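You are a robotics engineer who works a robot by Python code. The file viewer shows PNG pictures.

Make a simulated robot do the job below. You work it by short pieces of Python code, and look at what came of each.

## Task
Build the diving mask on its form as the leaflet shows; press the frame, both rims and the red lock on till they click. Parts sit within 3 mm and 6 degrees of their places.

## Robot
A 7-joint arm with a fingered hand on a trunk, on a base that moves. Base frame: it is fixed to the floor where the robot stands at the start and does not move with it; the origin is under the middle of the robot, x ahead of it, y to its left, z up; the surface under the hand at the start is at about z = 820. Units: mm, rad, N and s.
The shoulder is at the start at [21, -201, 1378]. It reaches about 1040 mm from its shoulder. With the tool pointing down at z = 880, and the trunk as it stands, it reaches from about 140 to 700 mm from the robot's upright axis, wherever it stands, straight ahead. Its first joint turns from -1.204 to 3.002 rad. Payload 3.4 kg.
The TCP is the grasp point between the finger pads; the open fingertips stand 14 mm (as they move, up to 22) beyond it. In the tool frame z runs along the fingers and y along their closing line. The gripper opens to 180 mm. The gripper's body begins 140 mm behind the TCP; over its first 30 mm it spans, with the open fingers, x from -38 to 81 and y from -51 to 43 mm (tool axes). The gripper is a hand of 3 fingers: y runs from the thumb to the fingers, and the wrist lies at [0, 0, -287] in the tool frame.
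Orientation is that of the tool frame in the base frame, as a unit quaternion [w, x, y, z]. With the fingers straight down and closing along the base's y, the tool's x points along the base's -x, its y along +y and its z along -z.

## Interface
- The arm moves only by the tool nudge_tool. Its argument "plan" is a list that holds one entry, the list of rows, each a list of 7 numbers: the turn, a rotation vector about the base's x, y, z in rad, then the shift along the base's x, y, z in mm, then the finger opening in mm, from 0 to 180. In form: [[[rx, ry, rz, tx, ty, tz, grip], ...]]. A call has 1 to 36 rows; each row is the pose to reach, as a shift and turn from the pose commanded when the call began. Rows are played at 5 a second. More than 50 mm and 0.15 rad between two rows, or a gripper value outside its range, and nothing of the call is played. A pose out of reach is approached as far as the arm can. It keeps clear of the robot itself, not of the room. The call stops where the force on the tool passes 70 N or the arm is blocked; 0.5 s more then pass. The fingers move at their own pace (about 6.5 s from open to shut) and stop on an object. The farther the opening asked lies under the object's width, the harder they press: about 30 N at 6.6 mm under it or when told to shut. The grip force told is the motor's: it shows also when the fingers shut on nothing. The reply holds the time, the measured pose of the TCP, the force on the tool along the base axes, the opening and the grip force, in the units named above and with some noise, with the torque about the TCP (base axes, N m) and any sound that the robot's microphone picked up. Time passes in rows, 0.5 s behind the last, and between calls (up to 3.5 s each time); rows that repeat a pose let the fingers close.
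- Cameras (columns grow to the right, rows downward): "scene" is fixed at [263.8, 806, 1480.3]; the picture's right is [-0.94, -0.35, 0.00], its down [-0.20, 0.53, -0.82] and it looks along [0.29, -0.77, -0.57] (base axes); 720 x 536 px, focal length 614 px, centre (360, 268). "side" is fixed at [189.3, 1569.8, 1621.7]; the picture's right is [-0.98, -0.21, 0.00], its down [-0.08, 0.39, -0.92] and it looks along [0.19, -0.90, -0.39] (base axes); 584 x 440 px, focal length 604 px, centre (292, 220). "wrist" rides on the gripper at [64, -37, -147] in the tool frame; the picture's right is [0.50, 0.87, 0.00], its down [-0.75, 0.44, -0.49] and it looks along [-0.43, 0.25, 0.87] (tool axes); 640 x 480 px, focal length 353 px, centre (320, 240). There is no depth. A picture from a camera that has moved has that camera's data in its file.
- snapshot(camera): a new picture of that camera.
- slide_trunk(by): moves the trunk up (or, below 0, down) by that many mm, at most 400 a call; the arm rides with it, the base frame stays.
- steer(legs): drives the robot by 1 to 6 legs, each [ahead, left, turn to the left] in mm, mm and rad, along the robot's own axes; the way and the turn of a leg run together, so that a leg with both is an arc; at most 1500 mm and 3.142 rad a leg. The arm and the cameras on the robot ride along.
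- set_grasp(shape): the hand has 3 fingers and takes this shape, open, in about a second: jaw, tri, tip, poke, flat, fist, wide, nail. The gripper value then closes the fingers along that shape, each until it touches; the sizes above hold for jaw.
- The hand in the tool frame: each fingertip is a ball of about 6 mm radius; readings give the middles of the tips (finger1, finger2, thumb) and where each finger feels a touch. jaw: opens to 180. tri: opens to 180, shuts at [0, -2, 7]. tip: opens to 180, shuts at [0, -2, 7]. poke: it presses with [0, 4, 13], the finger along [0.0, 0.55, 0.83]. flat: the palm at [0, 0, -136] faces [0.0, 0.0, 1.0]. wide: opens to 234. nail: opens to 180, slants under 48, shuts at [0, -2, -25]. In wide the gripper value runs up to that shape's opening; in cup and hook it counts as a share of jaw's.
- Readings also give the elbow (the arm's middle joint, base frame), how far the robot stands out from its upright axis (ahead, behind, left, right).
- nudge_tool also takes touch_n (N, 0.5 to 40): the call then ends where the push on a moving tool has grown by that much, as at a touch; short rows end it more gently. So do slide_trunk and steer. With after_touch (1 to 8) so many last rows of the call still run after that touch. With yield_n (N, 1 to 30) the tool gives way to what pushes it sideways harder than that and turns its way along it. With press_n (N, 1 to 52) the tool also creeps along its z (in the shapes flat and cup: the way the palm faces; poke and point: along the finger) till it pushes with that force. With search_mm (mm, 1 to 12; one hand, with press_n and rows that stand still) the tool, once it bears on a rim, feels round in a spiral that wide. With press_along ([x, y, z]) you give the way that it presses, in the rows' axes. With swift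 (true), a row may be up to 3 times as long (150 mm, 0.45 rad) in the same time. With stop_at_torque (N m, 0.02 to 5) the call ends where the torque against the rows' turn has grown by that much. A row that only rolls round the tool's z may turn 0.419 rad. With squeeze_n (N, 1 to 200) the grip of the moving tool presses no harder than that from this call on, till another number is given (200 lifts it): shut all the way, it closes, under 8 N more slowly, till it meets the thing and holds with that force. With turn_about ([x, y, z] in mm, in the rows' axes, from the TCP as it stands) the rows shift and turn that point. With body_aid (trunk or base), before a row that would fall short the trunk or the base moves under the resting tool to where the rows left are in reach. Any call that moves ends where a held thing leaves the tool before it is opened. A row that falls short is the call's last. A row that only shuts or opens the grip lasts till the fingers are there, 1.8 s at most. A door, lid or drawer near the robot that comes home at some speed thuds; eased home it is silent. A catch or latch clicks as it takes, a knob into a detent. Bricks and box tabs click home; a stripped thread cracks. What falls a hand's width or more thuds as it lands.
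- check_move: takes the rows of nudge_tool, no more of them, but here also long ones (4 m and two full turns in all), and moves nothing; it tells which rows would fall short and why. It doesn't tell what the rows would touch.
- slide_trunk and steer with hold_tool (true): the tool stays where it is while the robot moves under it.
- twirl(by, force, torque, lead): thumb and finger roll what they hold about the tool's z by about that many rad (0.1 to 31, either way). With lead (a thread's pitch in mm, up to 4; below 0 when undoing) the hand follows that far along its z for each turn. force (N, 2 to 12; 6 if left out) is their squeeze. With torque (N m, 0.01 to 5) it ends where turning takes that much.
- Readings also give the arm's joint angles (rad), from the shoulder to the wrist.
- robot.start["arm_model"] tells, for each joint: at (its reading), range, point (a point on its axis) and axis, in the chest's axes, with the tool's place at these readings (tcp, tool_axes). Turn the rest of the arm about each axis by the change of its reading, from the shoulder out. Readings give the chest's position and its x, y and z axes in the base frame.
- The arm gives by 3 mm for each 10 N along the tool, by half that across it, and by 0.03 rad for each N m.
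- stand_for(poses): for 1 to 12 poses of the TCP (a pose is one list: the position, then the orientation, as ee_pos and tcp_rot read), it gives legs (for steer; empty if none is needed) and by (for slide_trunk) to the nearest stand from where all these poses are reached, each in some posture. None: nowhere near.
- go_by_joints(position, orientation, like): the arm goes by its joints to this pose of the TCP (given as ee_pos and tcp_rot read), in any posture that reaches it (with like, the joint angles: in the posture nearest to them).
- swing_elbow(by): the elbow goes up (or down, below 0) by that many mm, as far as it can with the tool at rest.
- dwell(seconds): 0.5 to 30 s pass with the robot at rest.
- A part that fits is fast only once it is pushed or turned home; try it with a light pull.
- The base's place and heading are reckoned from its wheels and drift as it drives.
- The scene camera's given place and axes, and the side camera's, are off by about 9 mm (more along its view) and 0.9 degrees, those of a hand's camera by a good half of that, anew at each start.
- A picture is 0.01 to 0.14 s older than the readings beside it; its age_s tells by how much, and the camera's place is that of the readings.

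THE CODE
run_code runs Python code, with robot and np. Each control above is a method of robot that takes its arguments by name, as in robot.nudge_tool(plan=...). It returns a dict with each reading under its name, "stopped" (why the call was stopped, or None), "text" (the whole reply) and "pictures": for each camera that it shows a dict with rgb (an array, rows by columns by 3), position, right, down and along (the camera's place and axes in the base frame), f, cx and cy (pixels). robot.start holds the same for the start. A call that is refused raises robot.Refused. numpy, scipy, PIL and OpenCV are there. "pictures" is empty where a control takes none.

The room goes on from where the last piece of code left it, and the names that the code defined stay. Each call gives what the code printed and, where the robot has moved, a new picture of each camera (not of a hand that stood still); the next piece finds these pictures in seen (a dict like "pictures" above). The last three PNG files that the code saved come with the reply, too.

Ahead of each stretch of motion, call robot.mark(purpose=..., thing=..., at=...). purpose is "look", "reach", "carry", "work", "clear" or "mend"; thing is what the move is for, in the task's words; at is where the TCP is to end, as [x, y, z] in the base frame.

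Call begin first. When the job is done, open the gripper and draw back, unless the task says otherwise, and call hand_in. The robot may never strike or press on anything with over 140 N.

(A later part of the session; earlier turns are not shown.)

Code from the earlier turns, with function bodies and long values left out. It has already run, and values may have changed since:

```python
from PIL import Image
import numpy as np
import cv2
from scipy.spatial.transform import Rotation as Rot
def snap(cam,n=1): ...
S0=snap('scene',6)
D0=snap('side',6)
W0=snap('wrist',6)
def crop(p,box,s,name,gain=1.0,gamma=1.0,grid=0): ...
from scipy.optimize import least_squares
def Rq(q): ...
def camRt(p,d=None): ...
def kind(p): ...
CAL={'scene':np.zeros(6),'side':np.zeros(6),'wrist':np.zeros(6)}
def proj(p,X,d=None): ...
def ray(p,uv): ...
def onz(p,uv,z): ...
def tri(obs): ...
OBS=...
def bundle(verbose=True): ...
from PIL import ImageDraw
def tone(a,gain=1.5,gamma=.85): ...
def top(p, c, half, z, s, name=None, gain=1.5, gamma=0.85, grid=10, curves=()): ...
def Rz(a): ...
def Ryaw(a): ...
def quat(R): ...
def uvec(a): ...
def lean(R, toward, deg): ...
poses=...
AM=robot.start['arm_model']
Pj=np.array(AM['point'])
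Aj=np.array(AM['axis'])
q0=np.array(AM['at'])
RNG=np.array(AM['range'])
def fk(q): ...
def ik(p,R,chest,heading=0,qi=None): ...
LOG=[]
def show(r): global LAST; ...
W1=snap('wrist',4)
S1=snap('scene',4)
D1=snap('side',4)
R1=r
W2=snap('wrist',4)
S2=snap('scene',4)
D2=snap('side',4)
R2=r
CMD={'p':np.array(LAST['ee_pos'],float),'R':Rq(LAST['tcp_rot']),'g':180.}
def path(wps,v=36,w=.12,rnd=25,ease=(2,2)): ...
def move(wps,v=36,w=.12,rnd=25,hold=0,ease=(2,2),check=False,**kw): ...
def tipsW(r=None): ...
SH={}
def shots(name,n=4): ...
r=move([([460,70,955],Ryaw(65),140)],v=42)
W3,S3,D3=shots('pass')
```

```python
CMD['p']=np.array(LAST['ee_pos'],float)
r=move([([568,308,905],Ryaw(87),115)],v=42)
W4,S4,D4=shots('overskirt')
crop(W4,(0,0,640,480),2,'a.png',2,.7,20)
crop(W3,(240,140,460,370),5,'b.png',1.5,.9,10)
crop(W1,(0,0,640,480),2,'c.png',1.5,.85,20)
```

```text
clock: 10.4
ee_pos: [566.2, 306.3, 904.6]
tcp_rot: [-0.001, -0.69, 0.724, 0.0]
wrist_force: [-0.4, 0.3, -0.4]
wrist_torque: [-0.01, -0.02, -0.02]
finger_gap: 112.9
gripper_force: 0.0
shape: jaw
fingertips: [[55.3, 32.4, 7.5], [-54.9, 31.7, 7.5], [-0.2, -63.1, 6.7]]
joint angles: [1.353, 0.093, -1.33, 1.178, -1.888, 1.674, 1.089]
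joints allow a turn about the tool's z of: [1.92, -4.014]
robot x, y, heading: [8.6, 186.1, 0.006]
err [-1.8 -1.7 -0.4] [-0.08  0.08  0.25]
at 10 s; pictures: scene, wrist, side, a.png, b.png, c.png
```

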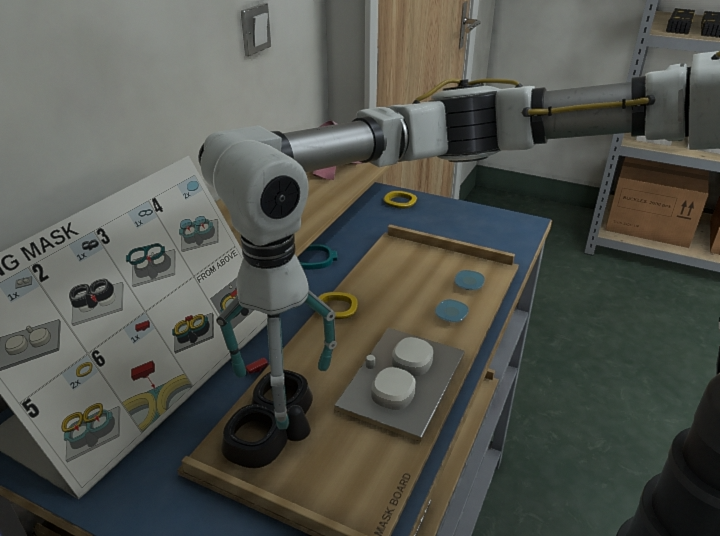

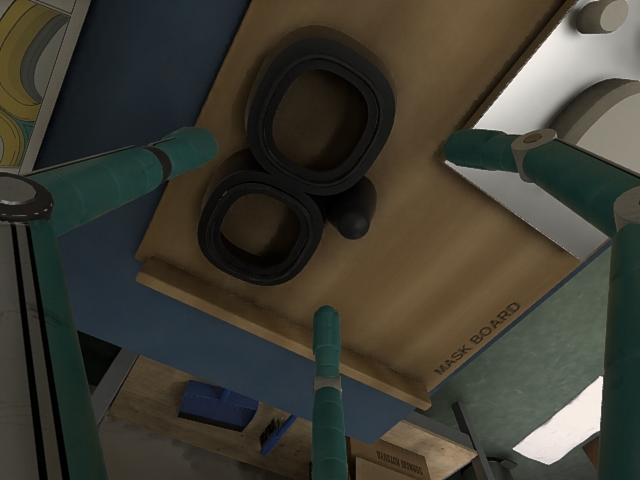

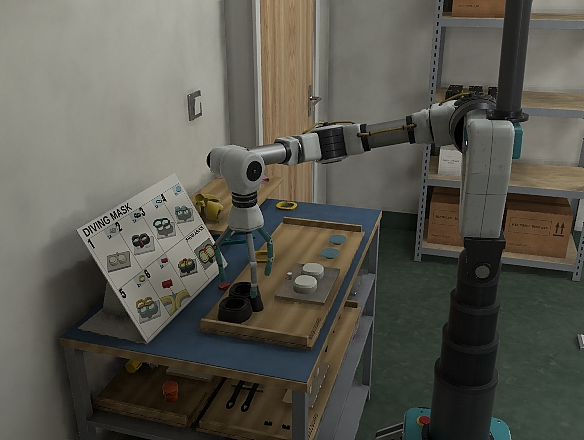

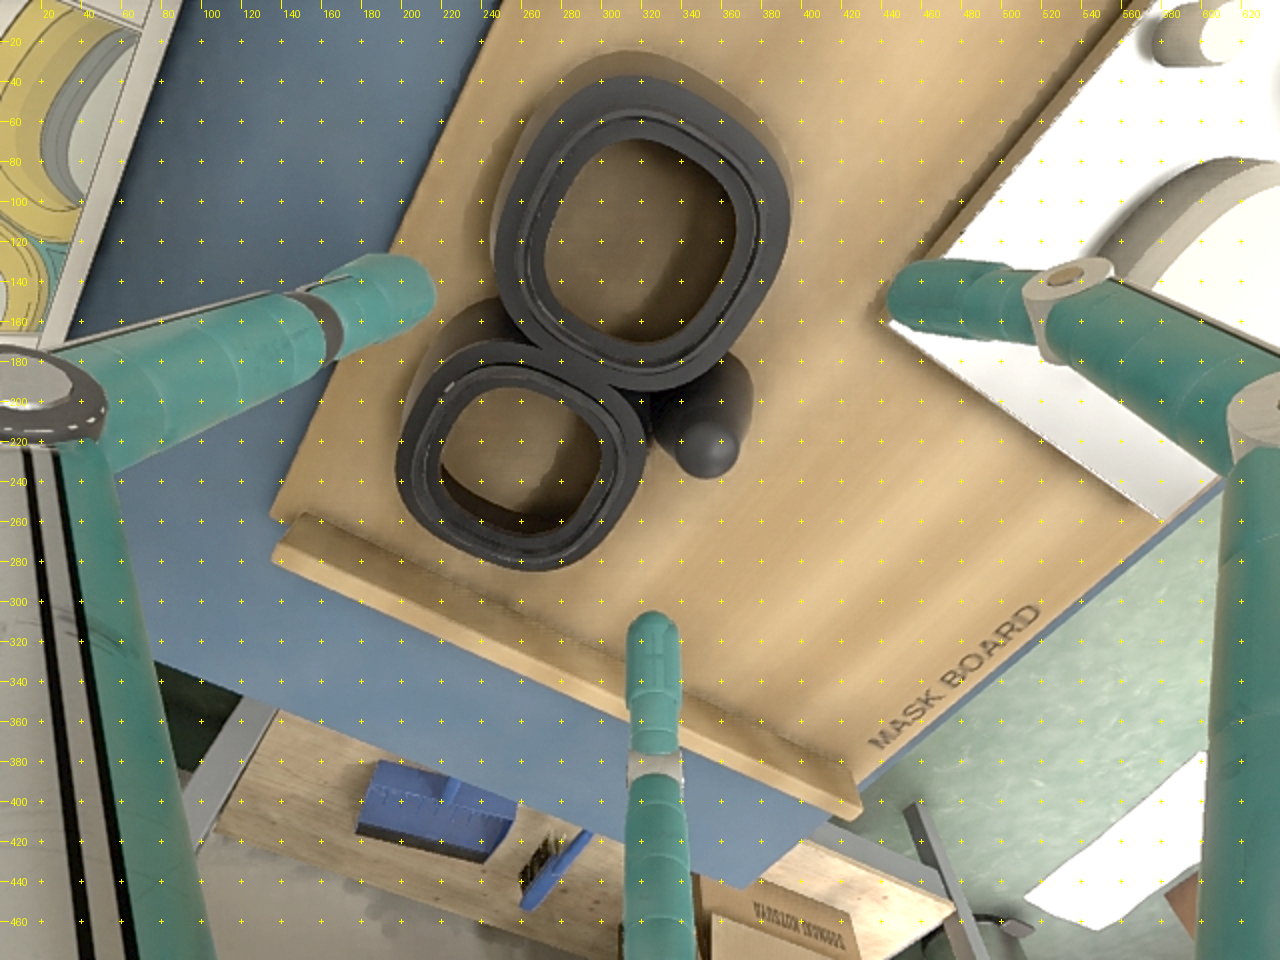

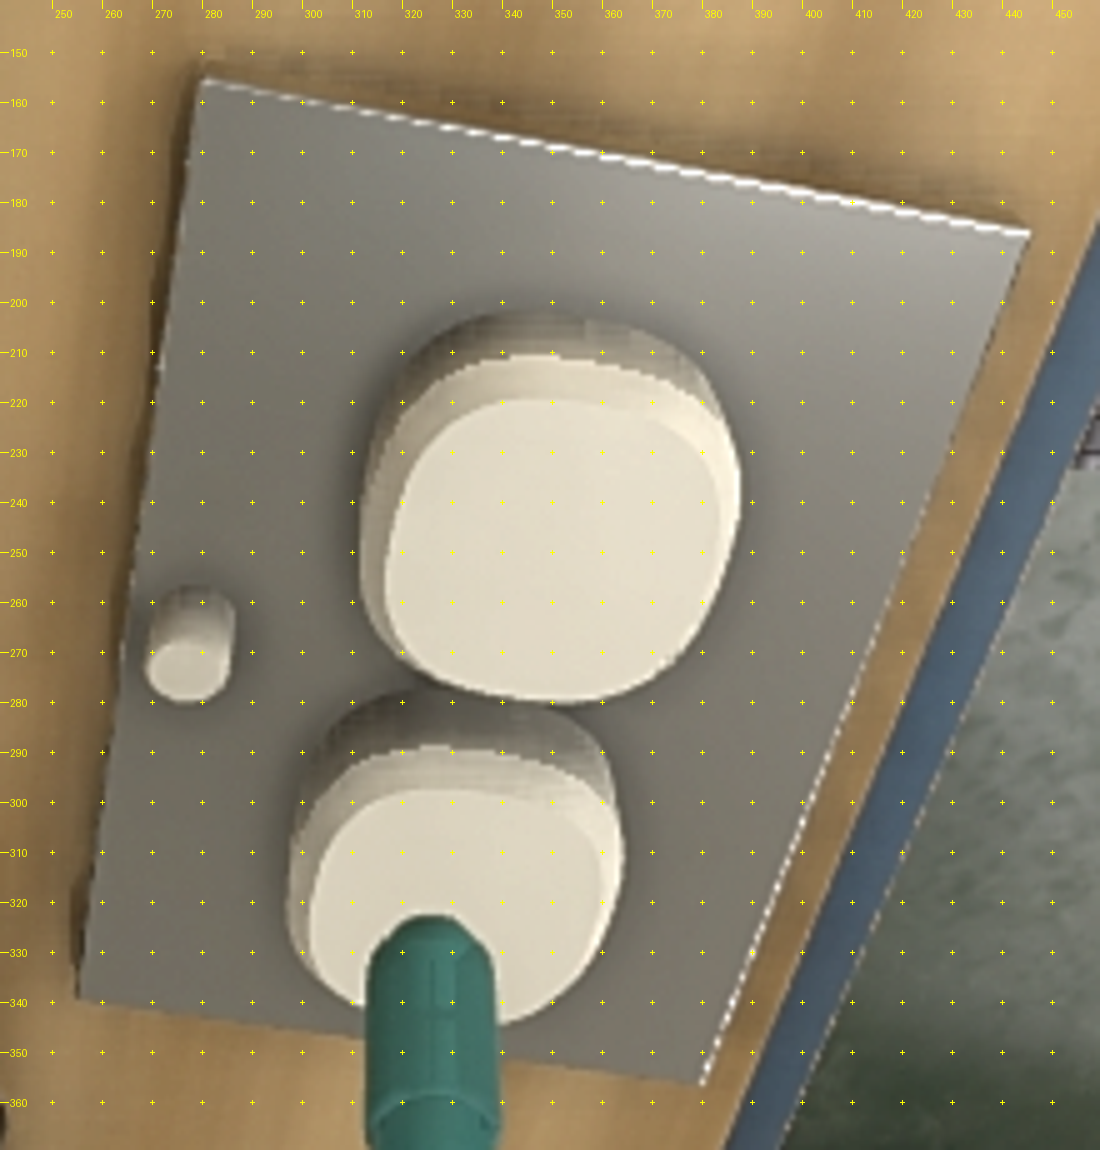

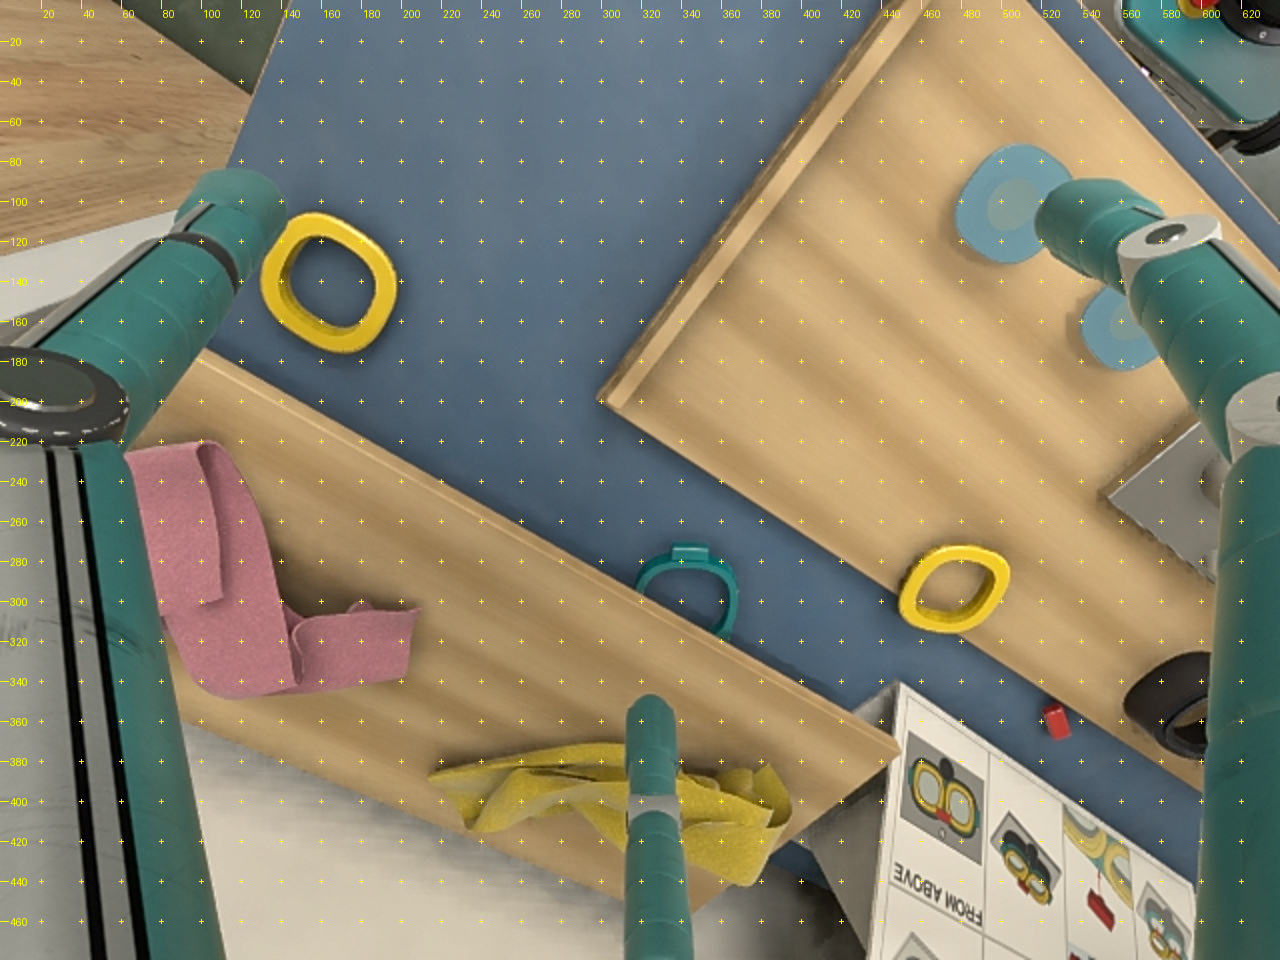

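```python
def camT(p,r):
    R,t=camRt(p); Rt=Rq(r['tcp_rot']); return Rt.T@R, Rt.T@(t-np.array(r['ee_pos']))
Rc,tc=camT(LAST['pictures']['wrist'],LAST); print(Rc.T.round(4),tc.round(2))
print(camT(robot.start['pictures']['wrist'],robot.start)[1])
def tcp_from(p):
    R,t=camRt(p); Rt=R@Rc.T; return t-Rt@tc,Rt
for p in (W3,LAST['pictures']['wrist'],W4,seen['wrist'],snap('wrist'),snap('wrist')): print(tcp_from(p)[0].round(2),p['position'],p['along'],p.get('age_s'))
print(robot.snapshot(camera='wrist').keys())
def tiles(items,name,h=12,s=10,cols=6,gain=1.6,gamma=.85):
    n=len(items); im=Image.new('RGB',(cols*2*h*s,((n-1)//cols+1)*2*h*s))
    for i,(p,uv,lab) in enumerate(items):
        x,y=int(round(uv[0])),int(round(uv[1]))
        t=Image.fromarray(tone(p['rgb'],gain,gamma)).crop((x-h,y-h,x+h,y+h)).resize((2*h*s,2*h*s),Image.BICUBIC)
        d=ImageDraw.Draw(t); u,v=(uv[0]-x+h)*s,(uv[1]-y+h)*s
        d.line([(u-4,v),(u+4,v)],fill=(255,0,0));d.line([(u,v-4),(u,v+4)],fill=(255,0,0)); d.text((3,3),f'{lab} {uv[0]:.1f},{uv[1]:.1f}',fill=(255,255,0))
        d.rectangle([0,0,2*h*s-1,2*h*s-1],outline=(0,0,0))
        im.paste(t,((i%cols)*2*h*s,(i//cols)*2*h*s))
    im.save(name)
it=[]
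for (S,D,r) in ((S1,D1,R1),(S2,D2,R2),(S3,D3,SH['pass']['r']),(S4,D4,SH['overskirt']['r'])):
    for p in (S,D):
        for k,X in enumerate(tipsW(r)): it.append((p,proj(p,X),str(k)))
tiles(it,'a.png',h=10,s=10)
it=[]
for (W,r) in ((W2,R2),(W3,SH['pass']['r']),(W4,SH['overskirt']['r'])):
    for k,X in enumerate(tipsW(r)): it.append((W,proj(W,X),str(k)))
tiles(it,'b.png',h=35,s=5,cols=3)
```

```text
Traceback (most recent call last):
  File "code12", line 4, in <module>
    Rc,tc=camT(LAST['pictures']['wrist'],LAST); print(Rc.T.round(4),tc.round(2))
               ~~~~~~~~~~~~~~~~^^^^^^^^^
KeyError: 'wrist'
at 10 s; pictures: none, as the robot has not moved
```

```python
Rc,tc=camT(robot.start['pictures']['wrist'],robot.start); print(Rc.T.round(4),tc.round(2))
for W,r in ((W1,R1),(W2,R2),(W3,SH['pass']['r']),(W4,LAST)): print(camT(W,r)[1].round(2),camT(W,r)[0].T.round(4).ravel())
def tcp_from(p):
    R,t=camRt(p); Rt=R@Rc.T; return t-Rt@tc,Rt
for p in (W3,W4,seen['wrist'],snap('wrist'),snap('wrist')): print(tcp_from(p)[0].round(2),p['position'],p['along'],p.get('age_s'))
print(robot.snapshot(camera='wrist').keys())
def tiles(items,name,h=12,s=10,cols=6,gain=1.6,gamma=.85):
    n=len(items); im=Image.new('RGB',(cols*2*h*s,((n-1)//cols+1)*2*h*s))
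    for i,(p,uv,lab) in enumerate(items):
        x,y=int(round(uv[0])),int(round(uv[1]))
        t=Image.fromarray(tone(p['rgb'],gain,gamma)).crop((x-h,y-h,x+h,y+h)).resize((2*h*s,2*h*s),Image.BICUBIC)
        d=ImageDraw.Draw(t); u,v=(uv[0]-x+h)*s,(uv[1]-y+h)*s
        d.line([(u-4,v),(u+4,v)],fill=(255,0,0));d.line([(u,v-4),(u,v+4)],fill=(255,0,0)); d.text((3,3),f'{lab} {uv[0]:.1f},{uv[1]:.1f}',fill=(255,255,0))
        d.rectangle([0,0,2*h*s-1,2*h*s-1],outline=(0,0,0))
        im.paste(t,((i%cols)*2*h*s,(i//cols)*2*h*s))
    im.save(name)
W4b=snap('wrist',4)
g=lambda p:cv2.cvtColor(p['rgb'],cv2.COLOR_RGB2GRAY).astype(np.float32)
print('shift',cv2.phaseCorrelate(g(W4)[20:290,220:430],g(W4b)[20:290,220:430]))
it=[]
for (S,D,r) in ((S1,D1,R1),(S2,D2,R2),(S3,D3,SH['pass']['r']),(S4,D4,SH['overskirt']['r'])):
    for p in (S,D):
        for k,X in enumerate(tipsW(r)): it.append((p,proj(p,X),str(k)))
tiles(it,'a.png',h=10,s=10)
it=[]
for (W,r) in ((W2,R2),(W3,SH['pass']['r']),(W4,SH['overskirt']['r'])):
    for k,X in enumerate(tipsW(r)): it.append((W,proj(W,X),str(k)))
tiles(it,'b.png',h=35,s=5,cols=3)
```

```text
[[ 0.5007  0.8656  0.0013]
 [-0.7537  0.4367 -0.4911]
 [-0.4257  0.2449  0.8711]] [  65.09  -37.21 -146.34]
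[  64.2   -35.6  -147.87] [ 0.4991  0.8665 -0.0006 -0.7539  0.4339 -0.4933 -0.4272  0.2467  0.8698]
[  65.09  -35.31 -147.24] [ 0.4977  0.8673  0.0005 -0.7544  0.4332 -0.4932 -0.428   0.2451  0.8699]
[  63.87  -35.87 -146.67] [ 0.5003  0.8659  0.0002 -0.7535  0.4354 -0.4926 -0.4266  0.2463  0.8703]
[  62.88  -37.25 -146.16] [ 0.4989  0.8667  0.0004 -0.7551  0.4349 -0.4906 -0.4253  0.2445  0.8714]
[459.35  75.5  957.16] [ 465.5   -0.  1103.1] [-0.0417  0.494  -0.8684] 0.021
[566.4  308.43 904.37] [ 600.6  241.9 1050.8] [-0.225   0.4354 -0.8717] 0.021
[566.4  308.43 904.37] [ 600.6  241.9 1050.8] [-0.225   0.4354 -0.8717] 0.021
[566.4  308.43 904.37] [ 600.6  241.9 1050.8] [-0.225   0.4354 -0.8717] 0.021
[566.4  308.43 904.37] [ 600.6  241.9 1050.8] [-0.225   0.4354 -0.8717] 0.021
dict_keys(['stopped', 'text', 'taken', 'pictures'])
shift ((0.014629224579834954, 0.018849214285040716), 0.9820051370497758)
at 10 s; pictures: a.png, b.png
```

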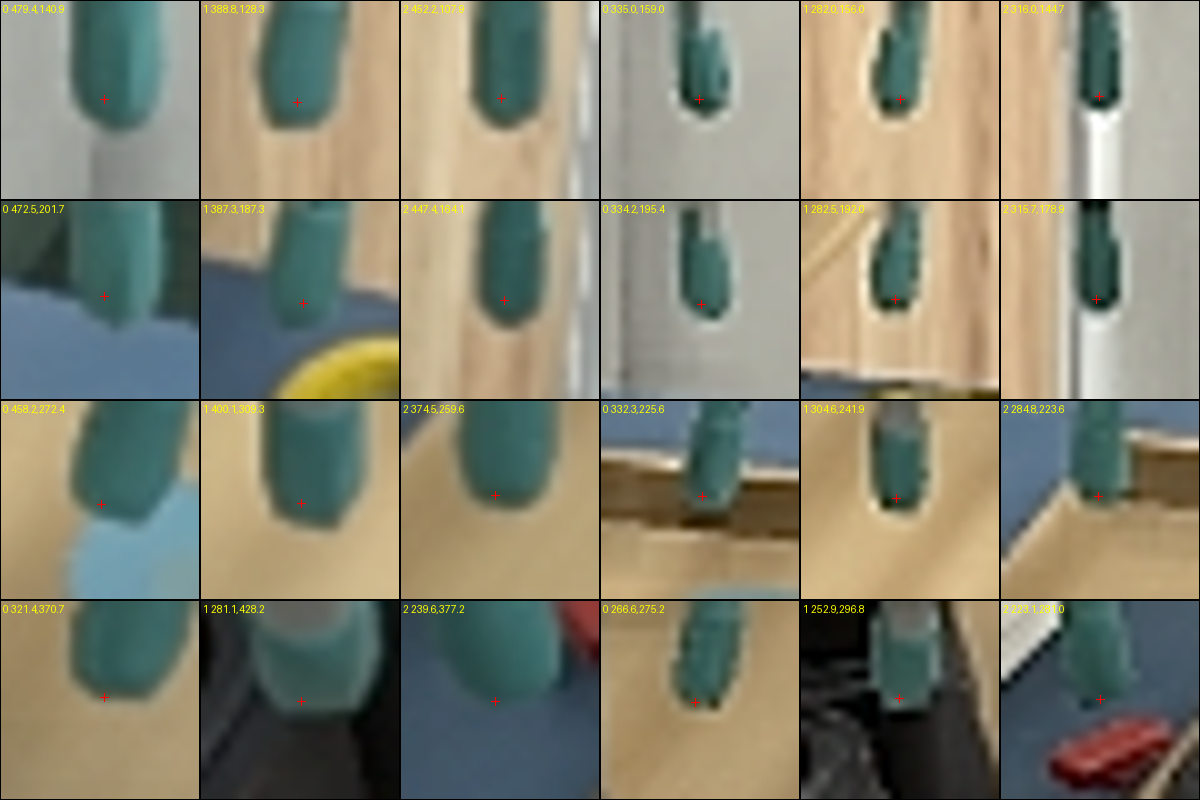

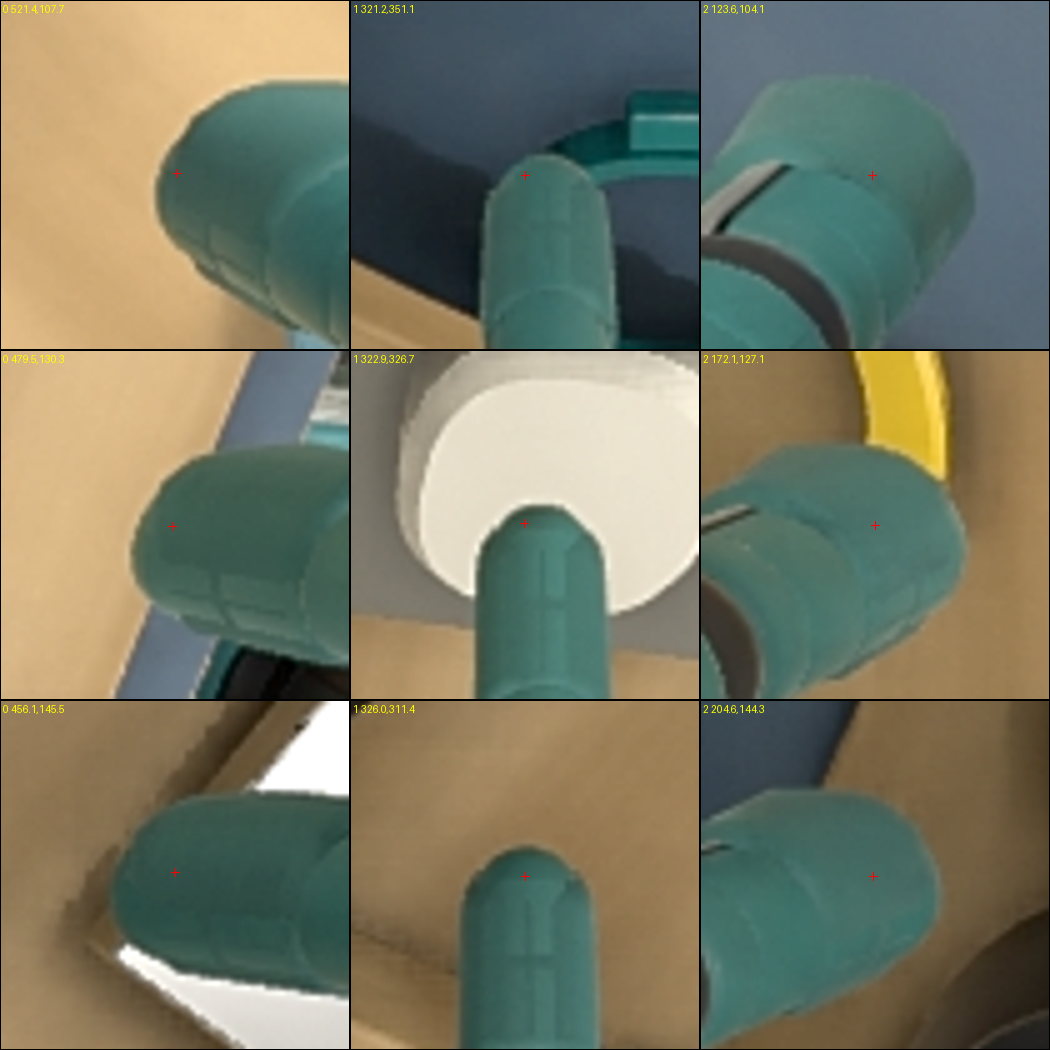

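```python
OBS['pl4']+=[(W3,(280.2,155.8)),(W1,(553.3,248.5))]
OBS['pl3']+=[(W3,(446.4,186.4))]
OBS['pl2']+=[(W3,(380.6,357.2)),(W4,(581.5,262))]
OBS['pl1']+=[(W3,(255.4,339.8)),(W4,(444,162))]
OBS['peg']+=[(W3,(277.4,274)),(W4,(615.5,16))]
OBS['lock']+=[(W3,(99.5,282.3)),(W1,(529,362.3))]
OBS['lens2']+=[(W3,(423,48.5))]
OBS['lens1']+=[(W1,(506.5,102))]
OBS['rimA']+=[(W1,(164,141.5))]
OBS['rimB']+=[(W1,(477,295.5))]
OBS['leaf']+=[(W1,(449.5,341.5))]
OBS['shelfN']+=[(W1,(450.5,377))]
KN=[]
PT=bundle()
it=[(p,uv,n) for n in OBS for p,uv in OBS[n] if kind(p)=='wrist' and n[:2] in('pl','pe','sh','le')]
tiles(it,'a.png',h=10,s=10)
top(W4,(580,305),90,861,6,'b.png',3,.7)
top(W3,(580,305),90,861,6,'c.png',3,.7)
```

```text
rms 0.5272787175925515
scene [ -4.0737   1.2717 -12.3854   0.0036   0.0004   0.0113] [3.0706 3.1975 2.8921 0.0033 0.0028 0.0046]
side [-4.5023 -2.8109  1.6524  0.001   0.0051  0.0174] [4.0519 4.0112 4.7416 0.0027 0.0023 0.0049]
wrist [-5.4672 -0.9726  1.9581  0.0053  0.0033 -0.0026] [1.4183 2.119  3.348  0.0034 0.0028 0.0018]
shelfN [687.4  47.1 908.2] [1.5 1.6 4. ] [0.3, 0.1, 0.8, 1.6]
shelfF [ 640.2 -458.5  905.7] [1.8 1.5 4.6] [0.4, 0.3, 0.7]
rimA [ 615.1 -390.   826.3] [1.6 1.5 4.6] [0.4, 0.2, 0.6, 0.7]
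rimB [596.7  45.1 841.4] [1.5 1.4 3.9] [0.1, 0.2, 1.6, 0.8]
leaf [691.1  84.1 824.5] [1.7 1.6 4.1] [0.1, 0.3, 0.6, 1.1]
tabC [ 279.3 -421.3  814.6] [ 1.6 19.  10.4] [0.1, 0.2]
boardFR [ 320.5 -201.   827.1] [1.1 1.3 3.9] [0.1, 0.2, 0.0]
lens1 [395.9 -99.3 842.8] [1.2 1.1 3.9] [0.3, 0.1, 0.2]
lens2 [405.   -1.4 842.6] [1.2 1.1 3.9] [0.2, 0.2, 0.3]
pl1 [511.1 264.9 842.7] [1.3 1.1 3.7] [0.2, 0.6, 0.7, 0.3]
pl2 [382.1 278.3 842.1] [1.3 1.  3.7] [0.1, 0.3, 0.4, 0.3]
pl3 [364.2  89.8 840.7] [1.2 1.  3.7] [0.2, 0.1, 0.3]
pl4 [493.8  77.7 841.3] [1.3 1.1 3.8] [0.2, 0.2, 0.3, 0.4]
peg [490.6 172.3 859.2] [1.3 1.  3.7] [0.3, 0.2, 0.4, 0.2]
bossR [432.2 139.5 864.7] [1.7 5.1 5.5] [0.1, 0.3]
bossL [438.9 214.2 866.1] [1.7 4.2 5.1] [0.0, 0.1]
lock [660.2 217.2 831.3] [1.6 1.5 4. ] [0.3, 0.0, 0.5, 0.3]
leafTop [ 840.2   55.  1084.3] [4.7 6.8 5.3] [0.0, 0.1]
leafBot [756.4 501.7 827.4] [2.8 2.6 4.7] [0.0, 0.0]
at 10 s; pictures: a.png, b.png, c.png
```

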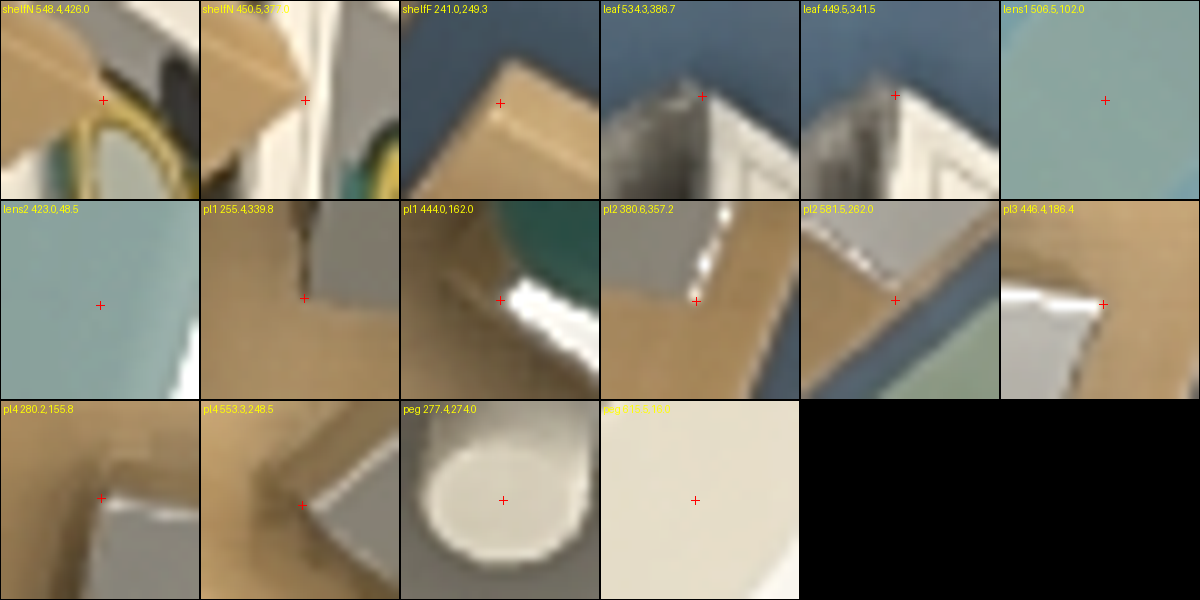

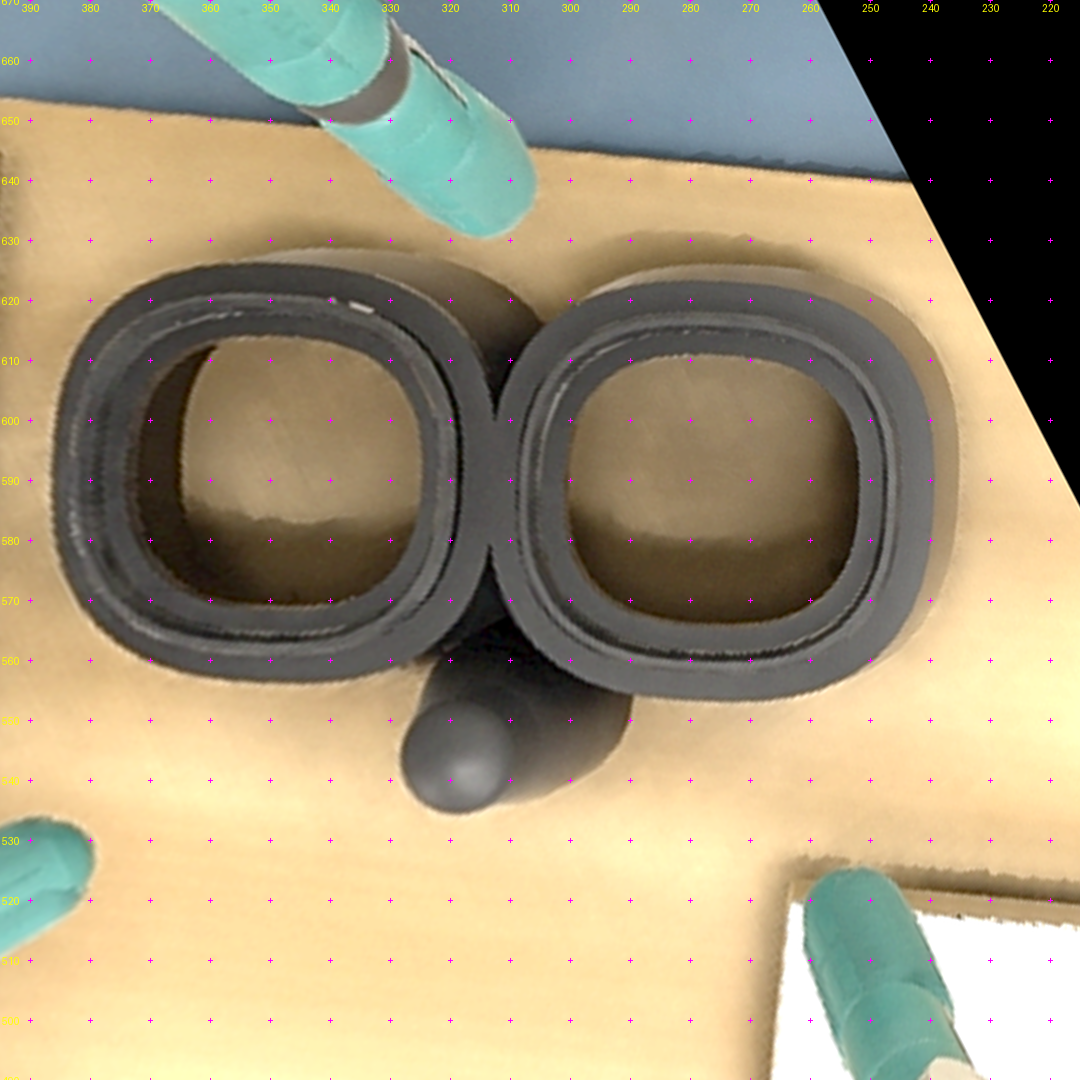

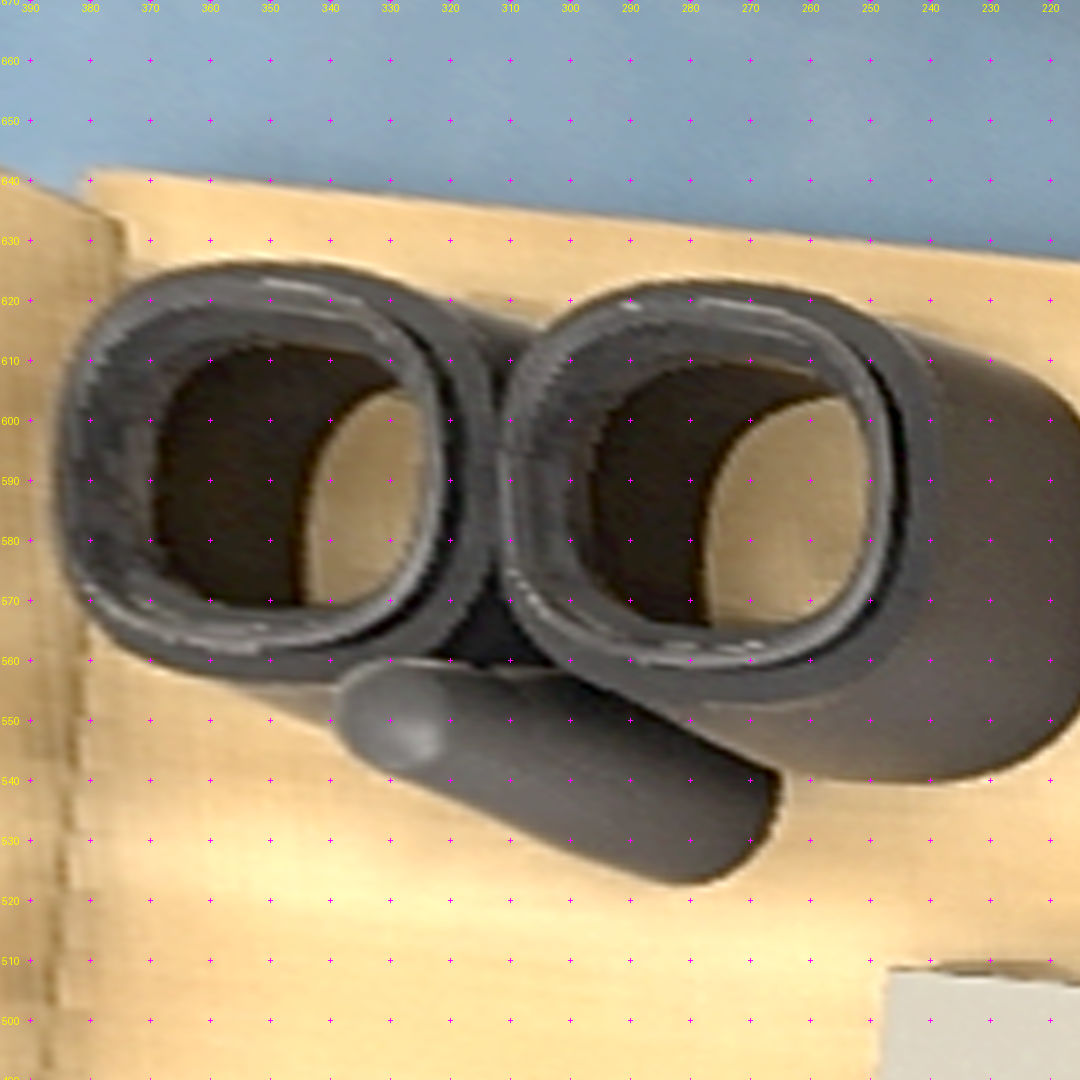

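```python
for i in range(2):
    r=robot.check_move(plan=[[[0,0,0,0,0,-50,115]]]); print(r.keys(),r['text'])
    p=snap('wrist'); print(p['position'],p['along'],p['age_s'])
for p in (W0,W1,W2): print(p['position'],p['right'],p['along'])
# finger2 centre line in the wrist picture
for W in (W2,W3,W4):
    a=W['rgb'].astype(float); m=(a[...,1]-a[...,0])/(a[...,1]+a[...,0]+1)
    out=[]
    for v in (330,345,360,375,420,440,460,475):
        row=m[v,300:360]; th=(np.median(row[20:32])+np.median(np.r_[row[:6],row[-6:]]))/2; k=np.where(row>th)[0]
        out.append((v,float(300+(k.min()+k.max()+1)/2),int(k.max()-k.min()+1)))
    print(out)
```

```text
dict_keys(['stopped', 'text', 'every row is in reach', 'fingertips at the last pose, as now bent (base frame)', 'pictures']) every row is in reach
fingertips at the last pose, as now bent (base frame): [[531.0, 254.0, 848.0], [537.0, 363.0, 848.0], [629.0, 304.0, 848.0]]
[ 600.6  241.9 1050.8] [-0.225   0.4354 -0.8717] 0.021
dict_keys(['stopped', 'text', 'every row is in reach', 'fingertips at the last pose, as now bent (base frame)', 'pictures']) every row is in reach
fingertips at the last pose, as now bent (base frame): [[531.0, 254.0, 848.0], [537.0, 363.0, 848.0], [629.0, 304.0, 848.0]]
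[ 600.6  241.9 1050.8] [-0.225   0.4354 -0.8717] 0.021
[ 434.7 -477.8 1223.5] [-0.5007  0.8656  0.0014] [ 0.424   0.2466 -0.8715]
[ 443.9 -285.1 1224.6] [-0.4991  0.8666  0.0016] [ 0.4255  0.2467 -0.8707]
[ 443.1 -286.8 1104.4] [-0.4977  0.8673  0.0022] [ 0.4263  0.2469 -0.8703]
[(330, 331.5, 53), (345, 343.0, 34), (360, 323.5, 25), (375, 325.0, 32), (420, 327.5, 25), (440, 328.0, 28), (460, 329.5, 31), (475, 330.0, 32)]
[(330, 326.5, 21), (345, 326.5, 25), (360, 327.0, 26), (375, 327.0, 22), (420, 328.0, 30), (440, 336.5, 47), (460, 336.5, 45), (475, 330.0, 36)]
[(330, 326.5, 27), (345, 327.0, 28), (360, 327.0, 22), (375, 323.0, 28), (420, 328.5, 33), (440, 329.0, 32), (460, 330.0, 36), (475, 330.0, 36)]
at 10 s; pictures: scene, wrist, side
```

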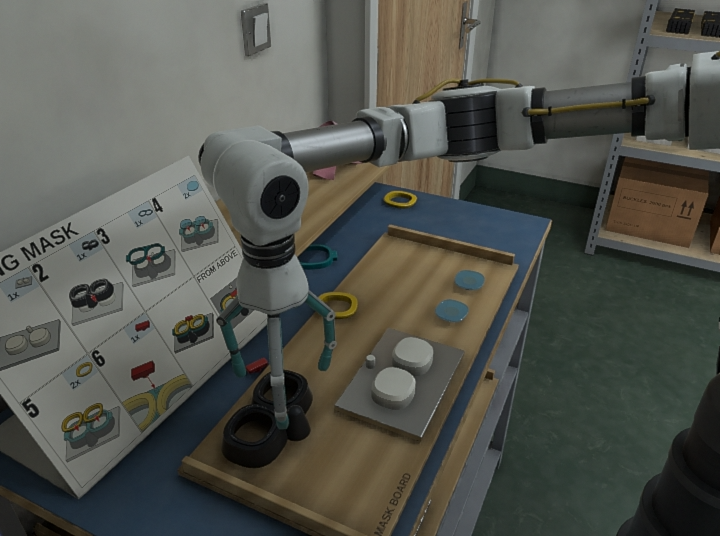

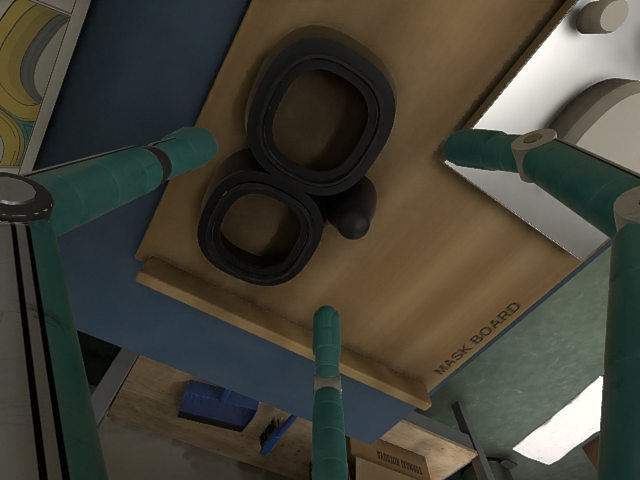

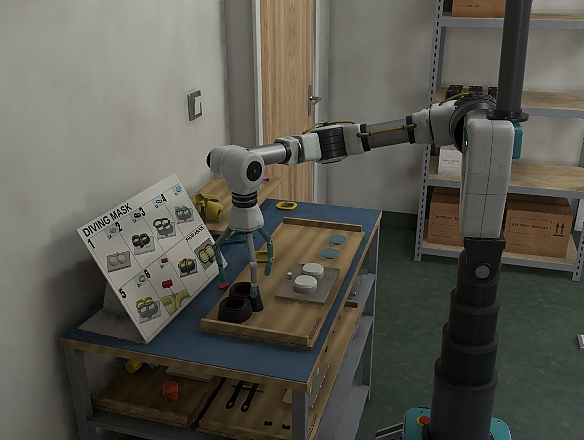

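```python
from scipy.ndimage import map_coordinates, gaussian_filter
al=np.array([-0.4265,0.24624,0.8703]);al/=np.linalg.norm(al); rt=np.array([.5,.8660254,0]); Rc=np.array([rt,np.cross(al,rt),al]).T; tc=np.array([63.9,-36.9,-147.])
def sel(a,b,n=3.,N=72,cx=0,cy=0,z=0):
    """superellipse; a along local y (mask's long axis), b along local x (brow is +x)"""
    t=np.arange(N)*2*np.pi/N; c,s=np.cos(t),np.sin(t); r=(abs(c/b)**n+abs(s/a)**n)**(-1/n)
    return np.c_[cx+r*c,cy+r*s,np.full(N,float(z))]
def rect(hx,hy,N=12,z=0):
    t=np.linspace(-.85,.85,N); o=np.ones(N)
    return [np.c_[hx*o,hy*t,z*o],np.c_[-hx*t,hy*o,z*o],np.c_[-hx*o,-hy*t,z*o],np.c_[hx*t,-hy*o,z*o]]
def place(C,x,y,z,yaw,rx=0,ry=0): return C@(Rot.from_rotvec(np.radians([rx,ry,0])).as_matrix()@Rz(yaw)).T+[x,y,z]
def fmask(p):
    if kind(p)!='wrist': return np.zeros(p['rgb'].shape[:2],bool)
    a=p['rgb'].astype(float); m=((a[...,1]-a[...,0])/(a[...,1]+a[...,0]+1)>.2)&(a[...,1]>a[...,2]*1.02)
    m=cv2.morphologyEx(m.astype(np.uint8),cv2.MORPH_OPEN,np.ones((15,15),np.uint8))
    return cv2.dilate(m,np.ones((15,15),np.uint8))>0
def edges(p,X,w=3,feat=None,sign=0,thr=.008,use=None):
    if '_g' not in p: p['_g']=gaussian_filter((p['rgb']/255.)**.8,(.6,.6,0)); p['_m']=fmask(p)
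    F=p['_g'] if feat is None else feat(p['_g'])[...,None]
    uv=proj(p,X); T=np.gradient(uv,axis=0); T/=np.linalg.norm(T,axis=1,keepdims=True); Nn=np.c_[-T[:,1],T[:,0]]  # outward for ccw seen from above
    s=np.arange(-w-.5,w+.51,.25); Q=uv[:,None]+Nn[:,None]*s[None,:,None]
    pr=np.mean([np.stack([map_coordinates(F[...,c],[Q[...,1]+k*T[:,1:2]-.5,Q[...,0]+k*T[:,0:1]-.5],order=1,mode='nearest') for c in range(F.shape[2])],-1) for k in(-1,0,1)],0)
    d=pr[:,4:]-pr[:,:-4]; G=np.linalg.norm(d,axis=-1) if sign==0 else sign*d.sum(-1); ss=s[2:-2]
    k=G.argmax(1); gm=G.max(1)
    Wt=np.clip(G-.75*gm[:,None],0,None)*(abs(ss[None]-ss[k][:,None])<1.2); off=(Wt*ss).sum(1)/(Wt.sum(1)+1e-12)
    E=uv+Nn*off[:,None]; H,Wd=p['_m'].shape
    ok=(k>0)&(k<len(ss)-1)&(gm>thr)&(E[:,0]>2)&(E[:,0]<Wd-2)&(E[:,1]>2)&(E[:,1]<H-2)
    ok&=~p['_m'][np.clip(E[:,1].astype(int),0,H-1),np.clip(E[:,0].astype(int),0,Wd-1)]
    if use is not None: ok&=use
    return ok,E,Nn
def overlay(p,curves,name=None,box=None,s=None,gain=1.8,gamma=.75,pts=None,mar=15):
    U=[proj(p,c) for c in curves]; A=np.concatenate(U)
    if box is None:
        H,W=p['rgb'].shape[:2]; box=(max(0,int(A[:,0].min()-mar)),max(0,int(A[:,1].min()-mar)),min(W,int(A[:,0].max()+mar)),min(H,int(A[:,1].max()+mar)))
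    s=s or max(1,int(1100/max(box[2]-box[0],box[3]-box[1])))
    im=Image.fromarray(tone(p['rgb'],gain,gamma)).crop(box); im=im.resize((im.width*s,im.height*s),Image.BICUBIC); d=ImageDraw.Draw(im)
    cols=[(255,0,0),(0,255,0),(255,0,255),(0,200,255),(255,255,255),(255,128,0)]
    for i,u in enumerate(U):
        for x,y in (u-box[:2])*s: d.ellipse([x-1.2,y-1.2,x+1.2,y+1.2],fill=cols[i%6])
    d.text((3,3),f'{box} x{s}',fill=(255,255,0))
    if name: im.save(name)
    return im
ANG=np.arange(72)*5.
def arc(a,b): return ((ANG-a)%360)<=((b-a)%360)
def fit(model,x0,free,items,ws=(4,3,2,2),prior={},verbose=True):
    """model(x)->dict of curves; items: (picture,curve name,kwargs)"""
    x=dict(x0)
    for w in ws:
        C=model(x); M=[(p,n)+edges(p,C[n],w,**kw) for p,n,kw in items]
        def res(v):
            y=dict(x); y.update(zip(free,v)); C=model(y)
            return np.concatenate([((proj(p,C[n][ok])-E[ok])*N[ok]).sum(1) for p,n,ok,E,N in M]+[[(y[k]-m)/s for k,(m,s) in prior.items()]])
        s=least_squares(res,[x[k] for k in free],loss='cauchy',f_scale=.5); x.update(zip(free,map(float,s.x)))
    if verbose: print({k:round(x[k],2) for k in free},'n',[int(m[2].sum()) for m in M],'med',np.median(abs(s.fun)).round(2))
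    return x
# point bundle with per-picture pose noise and the finger line
def bundle(verbose=True):
    names=list(OBS); X0=np.array([tri(OBS[n]) for n in names]); cams=['scene','side','wrist']
    Ws=[]
    for n in names:
        for p,uv in OBS[n]:
            if kind(p)=='wrist' and not any(p is q for q in Ws): Ws.append(p)
    sig={'scene':np.array([5,5,9,.01,.01,.01]),'side':np.array([5,5,9,.01,.01,.01]),'wrist':np.array([3,3,5,.006,.006,.006])}
    nW=len(Ws); o=18+6*nW
    HC=dict(rgb=W0['rgb'],right=Rc[:,0],down=Rc[:,1],along=Rc[:,2],position=tc,f=W0['f'],cx=320.,cy=240.)
    def res(x):
        d={c:x[6*i:6*i+6] for i,c in enumerate(cams)}; X=x[o:].reshape(-1,3); r=[]
        dw={id(p):x[18+6*i:24+6*i] for i,p in enumerate(Ws)}
        for c in cams: r+=list(d[c]/sig[c])
        for p in Ws: r+=list(dw[id(p)]/(np.array([.4,.4,.4,.001,.001,.001])*(6 if p is W0 else 2.5 if p is W1 else 1)))
        for n,Xi in zip(names,X):
            for p,uv in OBS[n]: r+=list((proj(p,Xi,d[kind(p)]+dw.get(id(p),0))-uv)/(0.6 if kind(p)=='wrist' else 0.5))
            if n in ZK: r.append((Xi[2]-ZK[n][0])/ZK[n][1])
        z=[X[names.index(k)][2] for k in('pl1','pl2','pl3','pl4')]; r+=list((z-np.mean(z))/.3)
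        for rr,zz,u in((64,-8,326.5),(67,-76,330.)): r.append((proj(HC,[-rr*.8660254,rr*.5,zz],d['wrist'])[0]-u)/.4)
        return np.array(r)
    s=least_squares(res,np.r_[np.concatenate([CAL[c] for c in cams]),np.zeros(6*nW),X0.ravel()],x_scale='jac',loss='soft_l1',f_scale=2,max_nfev=15)
    for i,c in enumerate(cams): CAL[c]=s.x[6*i:6*i+6]
    PT=dict(zip(names,s.x[o:].reshape(-1,3))); sd=np.sqrt(np.diag(np.linalg.inv(s.jac.T@s.jac)))
    print('rms',np.sqrt(np.mean(s.fun**2)))
    for i,c in enumerate(cams): print(c,CAL[c].round(4),sd[6*i:6*i+6].round(4))
    print(s.x[18:o].reshape(-1,6).round(4))
    if verbose:
        for i,n in enumerate(names): print(n,PT[n].round(1))
    return PT
OBS['pl2'][-1]=(W4,(581.5,261.3)); OBS['pl1'][-1]=(W4,(444.3,162))
ZK={'pl1':(843,2.5)}
PT=bundle()
def mform(x):
    f=lambda C:place(C,x['x'],x['y'],x['z'],x['yaw'])
    return dict(L=f(sel(x['a'],x['b'],x['n'],cy=x['h'])),R=f(sel(x['a'],x['b'],x['n'],cy=-x['h'])))
FORM=fit(mform,dict(x=436,y=177,z=865,yaw=-5,a=27,b=24,n=3,h=36.5),['x','y','z','yaw','a','b','n','h'],[(p,n,{}) for p in(W3,S0,D0) for n in 'LR'],ws=(3,2,1.5,1.5))
SK=fit(mform,dict(x=590,y=312.6,z=861,yaw=-2.4,a=37,b=35,n=3,h=36.5),['x','y','z','yaw','a','b','n','h'],[(W4,'L',dict(use=arc(300,210))),(W4,'R',dict(use=arc(130,60))),(W3,'L',dict(use=arc(330,180))),(W3,'R',dict(use=arc(300,50))),(S0,'R',dict(use=arc(220,30))),(S0,'L',dict(use=arc(330,30)))],ws=(3,2,1.5,1.5))
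overlay(W3,list(mform(FORM).values()),'a.png',gain=1.3); overlay(W4,list(mform(SK).values()),'b.png',gain=3)
```

```text
rms 0.421354176528058
scene [ -3.7322   2.1463 -12.5951   0.0046   0.0008   0.0052] [2.7955 3.0069 2.8865 0.003  0.0028 0.0039]
side [-2.9334 -1.0688  2.1091  0.0024  0.0045  0.0113] [4.0211 3.8991 4.9551 0.0025 0.0024 0.0042]
wrist [-4.7515  1.2412  2.1067  0.0103  0.006  -0.0042] [0.4794 1.8402 2.1415 0.0035 0.0026 0.0027]
[[-0.7982  0.9722 -1.5432 -0.0021 -0.0005 -0.0008]
 [ 0.0196 -0.0378  0.6063  0.0006 -0.0001 -0.0007]
 [ 0.0649 -0.0861  0.1161  0.0003  0.0001 -0.0001]
 [ 0.0193  0.0868 -0.1611 -0.0001  0.0002  0.0001]]
shelfN [686.3  48.6 908.8]
shelfF [ 640.9 -457.2  907.5]
rimA [ 614.7 -388.3  828.2]
rimB [595.   45.9 842.2]
leaf [689.3  85.3 825.1]
tabC [ 279.6 -421.7  817.8]
boardFR [ 320.2 -200.7  829.9]
lens1 [395.2 -99.2 844.9]
lens2 [404.   -1.1 844.5]
pl1 [509.  264.9 842.7]
pl2 [380.5 277.6 842.6]
pl3 [363.1  89.5 842.6]
pl4 [492.2  77.9 842.5]
peg [488.9 172.2 859.9]
bossR [430.7 139.7 866.1]
bossL [437.2 214.3 867.2]
lock [657.9 217.8 831. ]
leafTop [ 839.8   56.8 1083.4]
leafBot [753.4 502.3 826. ]
code16:6: RuntimeWarning: divide by zero encountered in power
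  t=np.arange(N)*2*np.pi/N; c,s=np.cos(t),np.sin(t); r=(abs(c/b)**n+abs(s/a)**n)**(-1/n)
code16:7: RuntimeWarning: invalid value encountered in multiply
  return np.c_[cx+r*c,cy+r*s,np.full(N,float(z))]
code16:11: RuntimeWarning: invalid value encountered in matmul
  def place(C,x,y,z,yaw,rx=0,ry=0): return C@(Rot.from_rotvec(np.radians([rx,ry,0])).as_matrix()@Rz(yaw)).T+[x,y,z]
{'x': 435.78, 'y': 177.63, 'z': 866.87, 'yaw': -5.26, 'a': 27.03, 'b': 25.84, 'n': 2.47, 'h': 36.79} n [52, 68, 65, 60, 61, 61] med 0.22
{'x': 587.85, 'y': 313.86, 'z': 859.52, 'yaw': -2.25, 'a': 37.54, 'b': 35.4, 'n': 2.59, 'h': 36.67} n [55, 59, 43, 21, 35, 13] med 0.11
at 10 s; pictures: a.png, b.png
```

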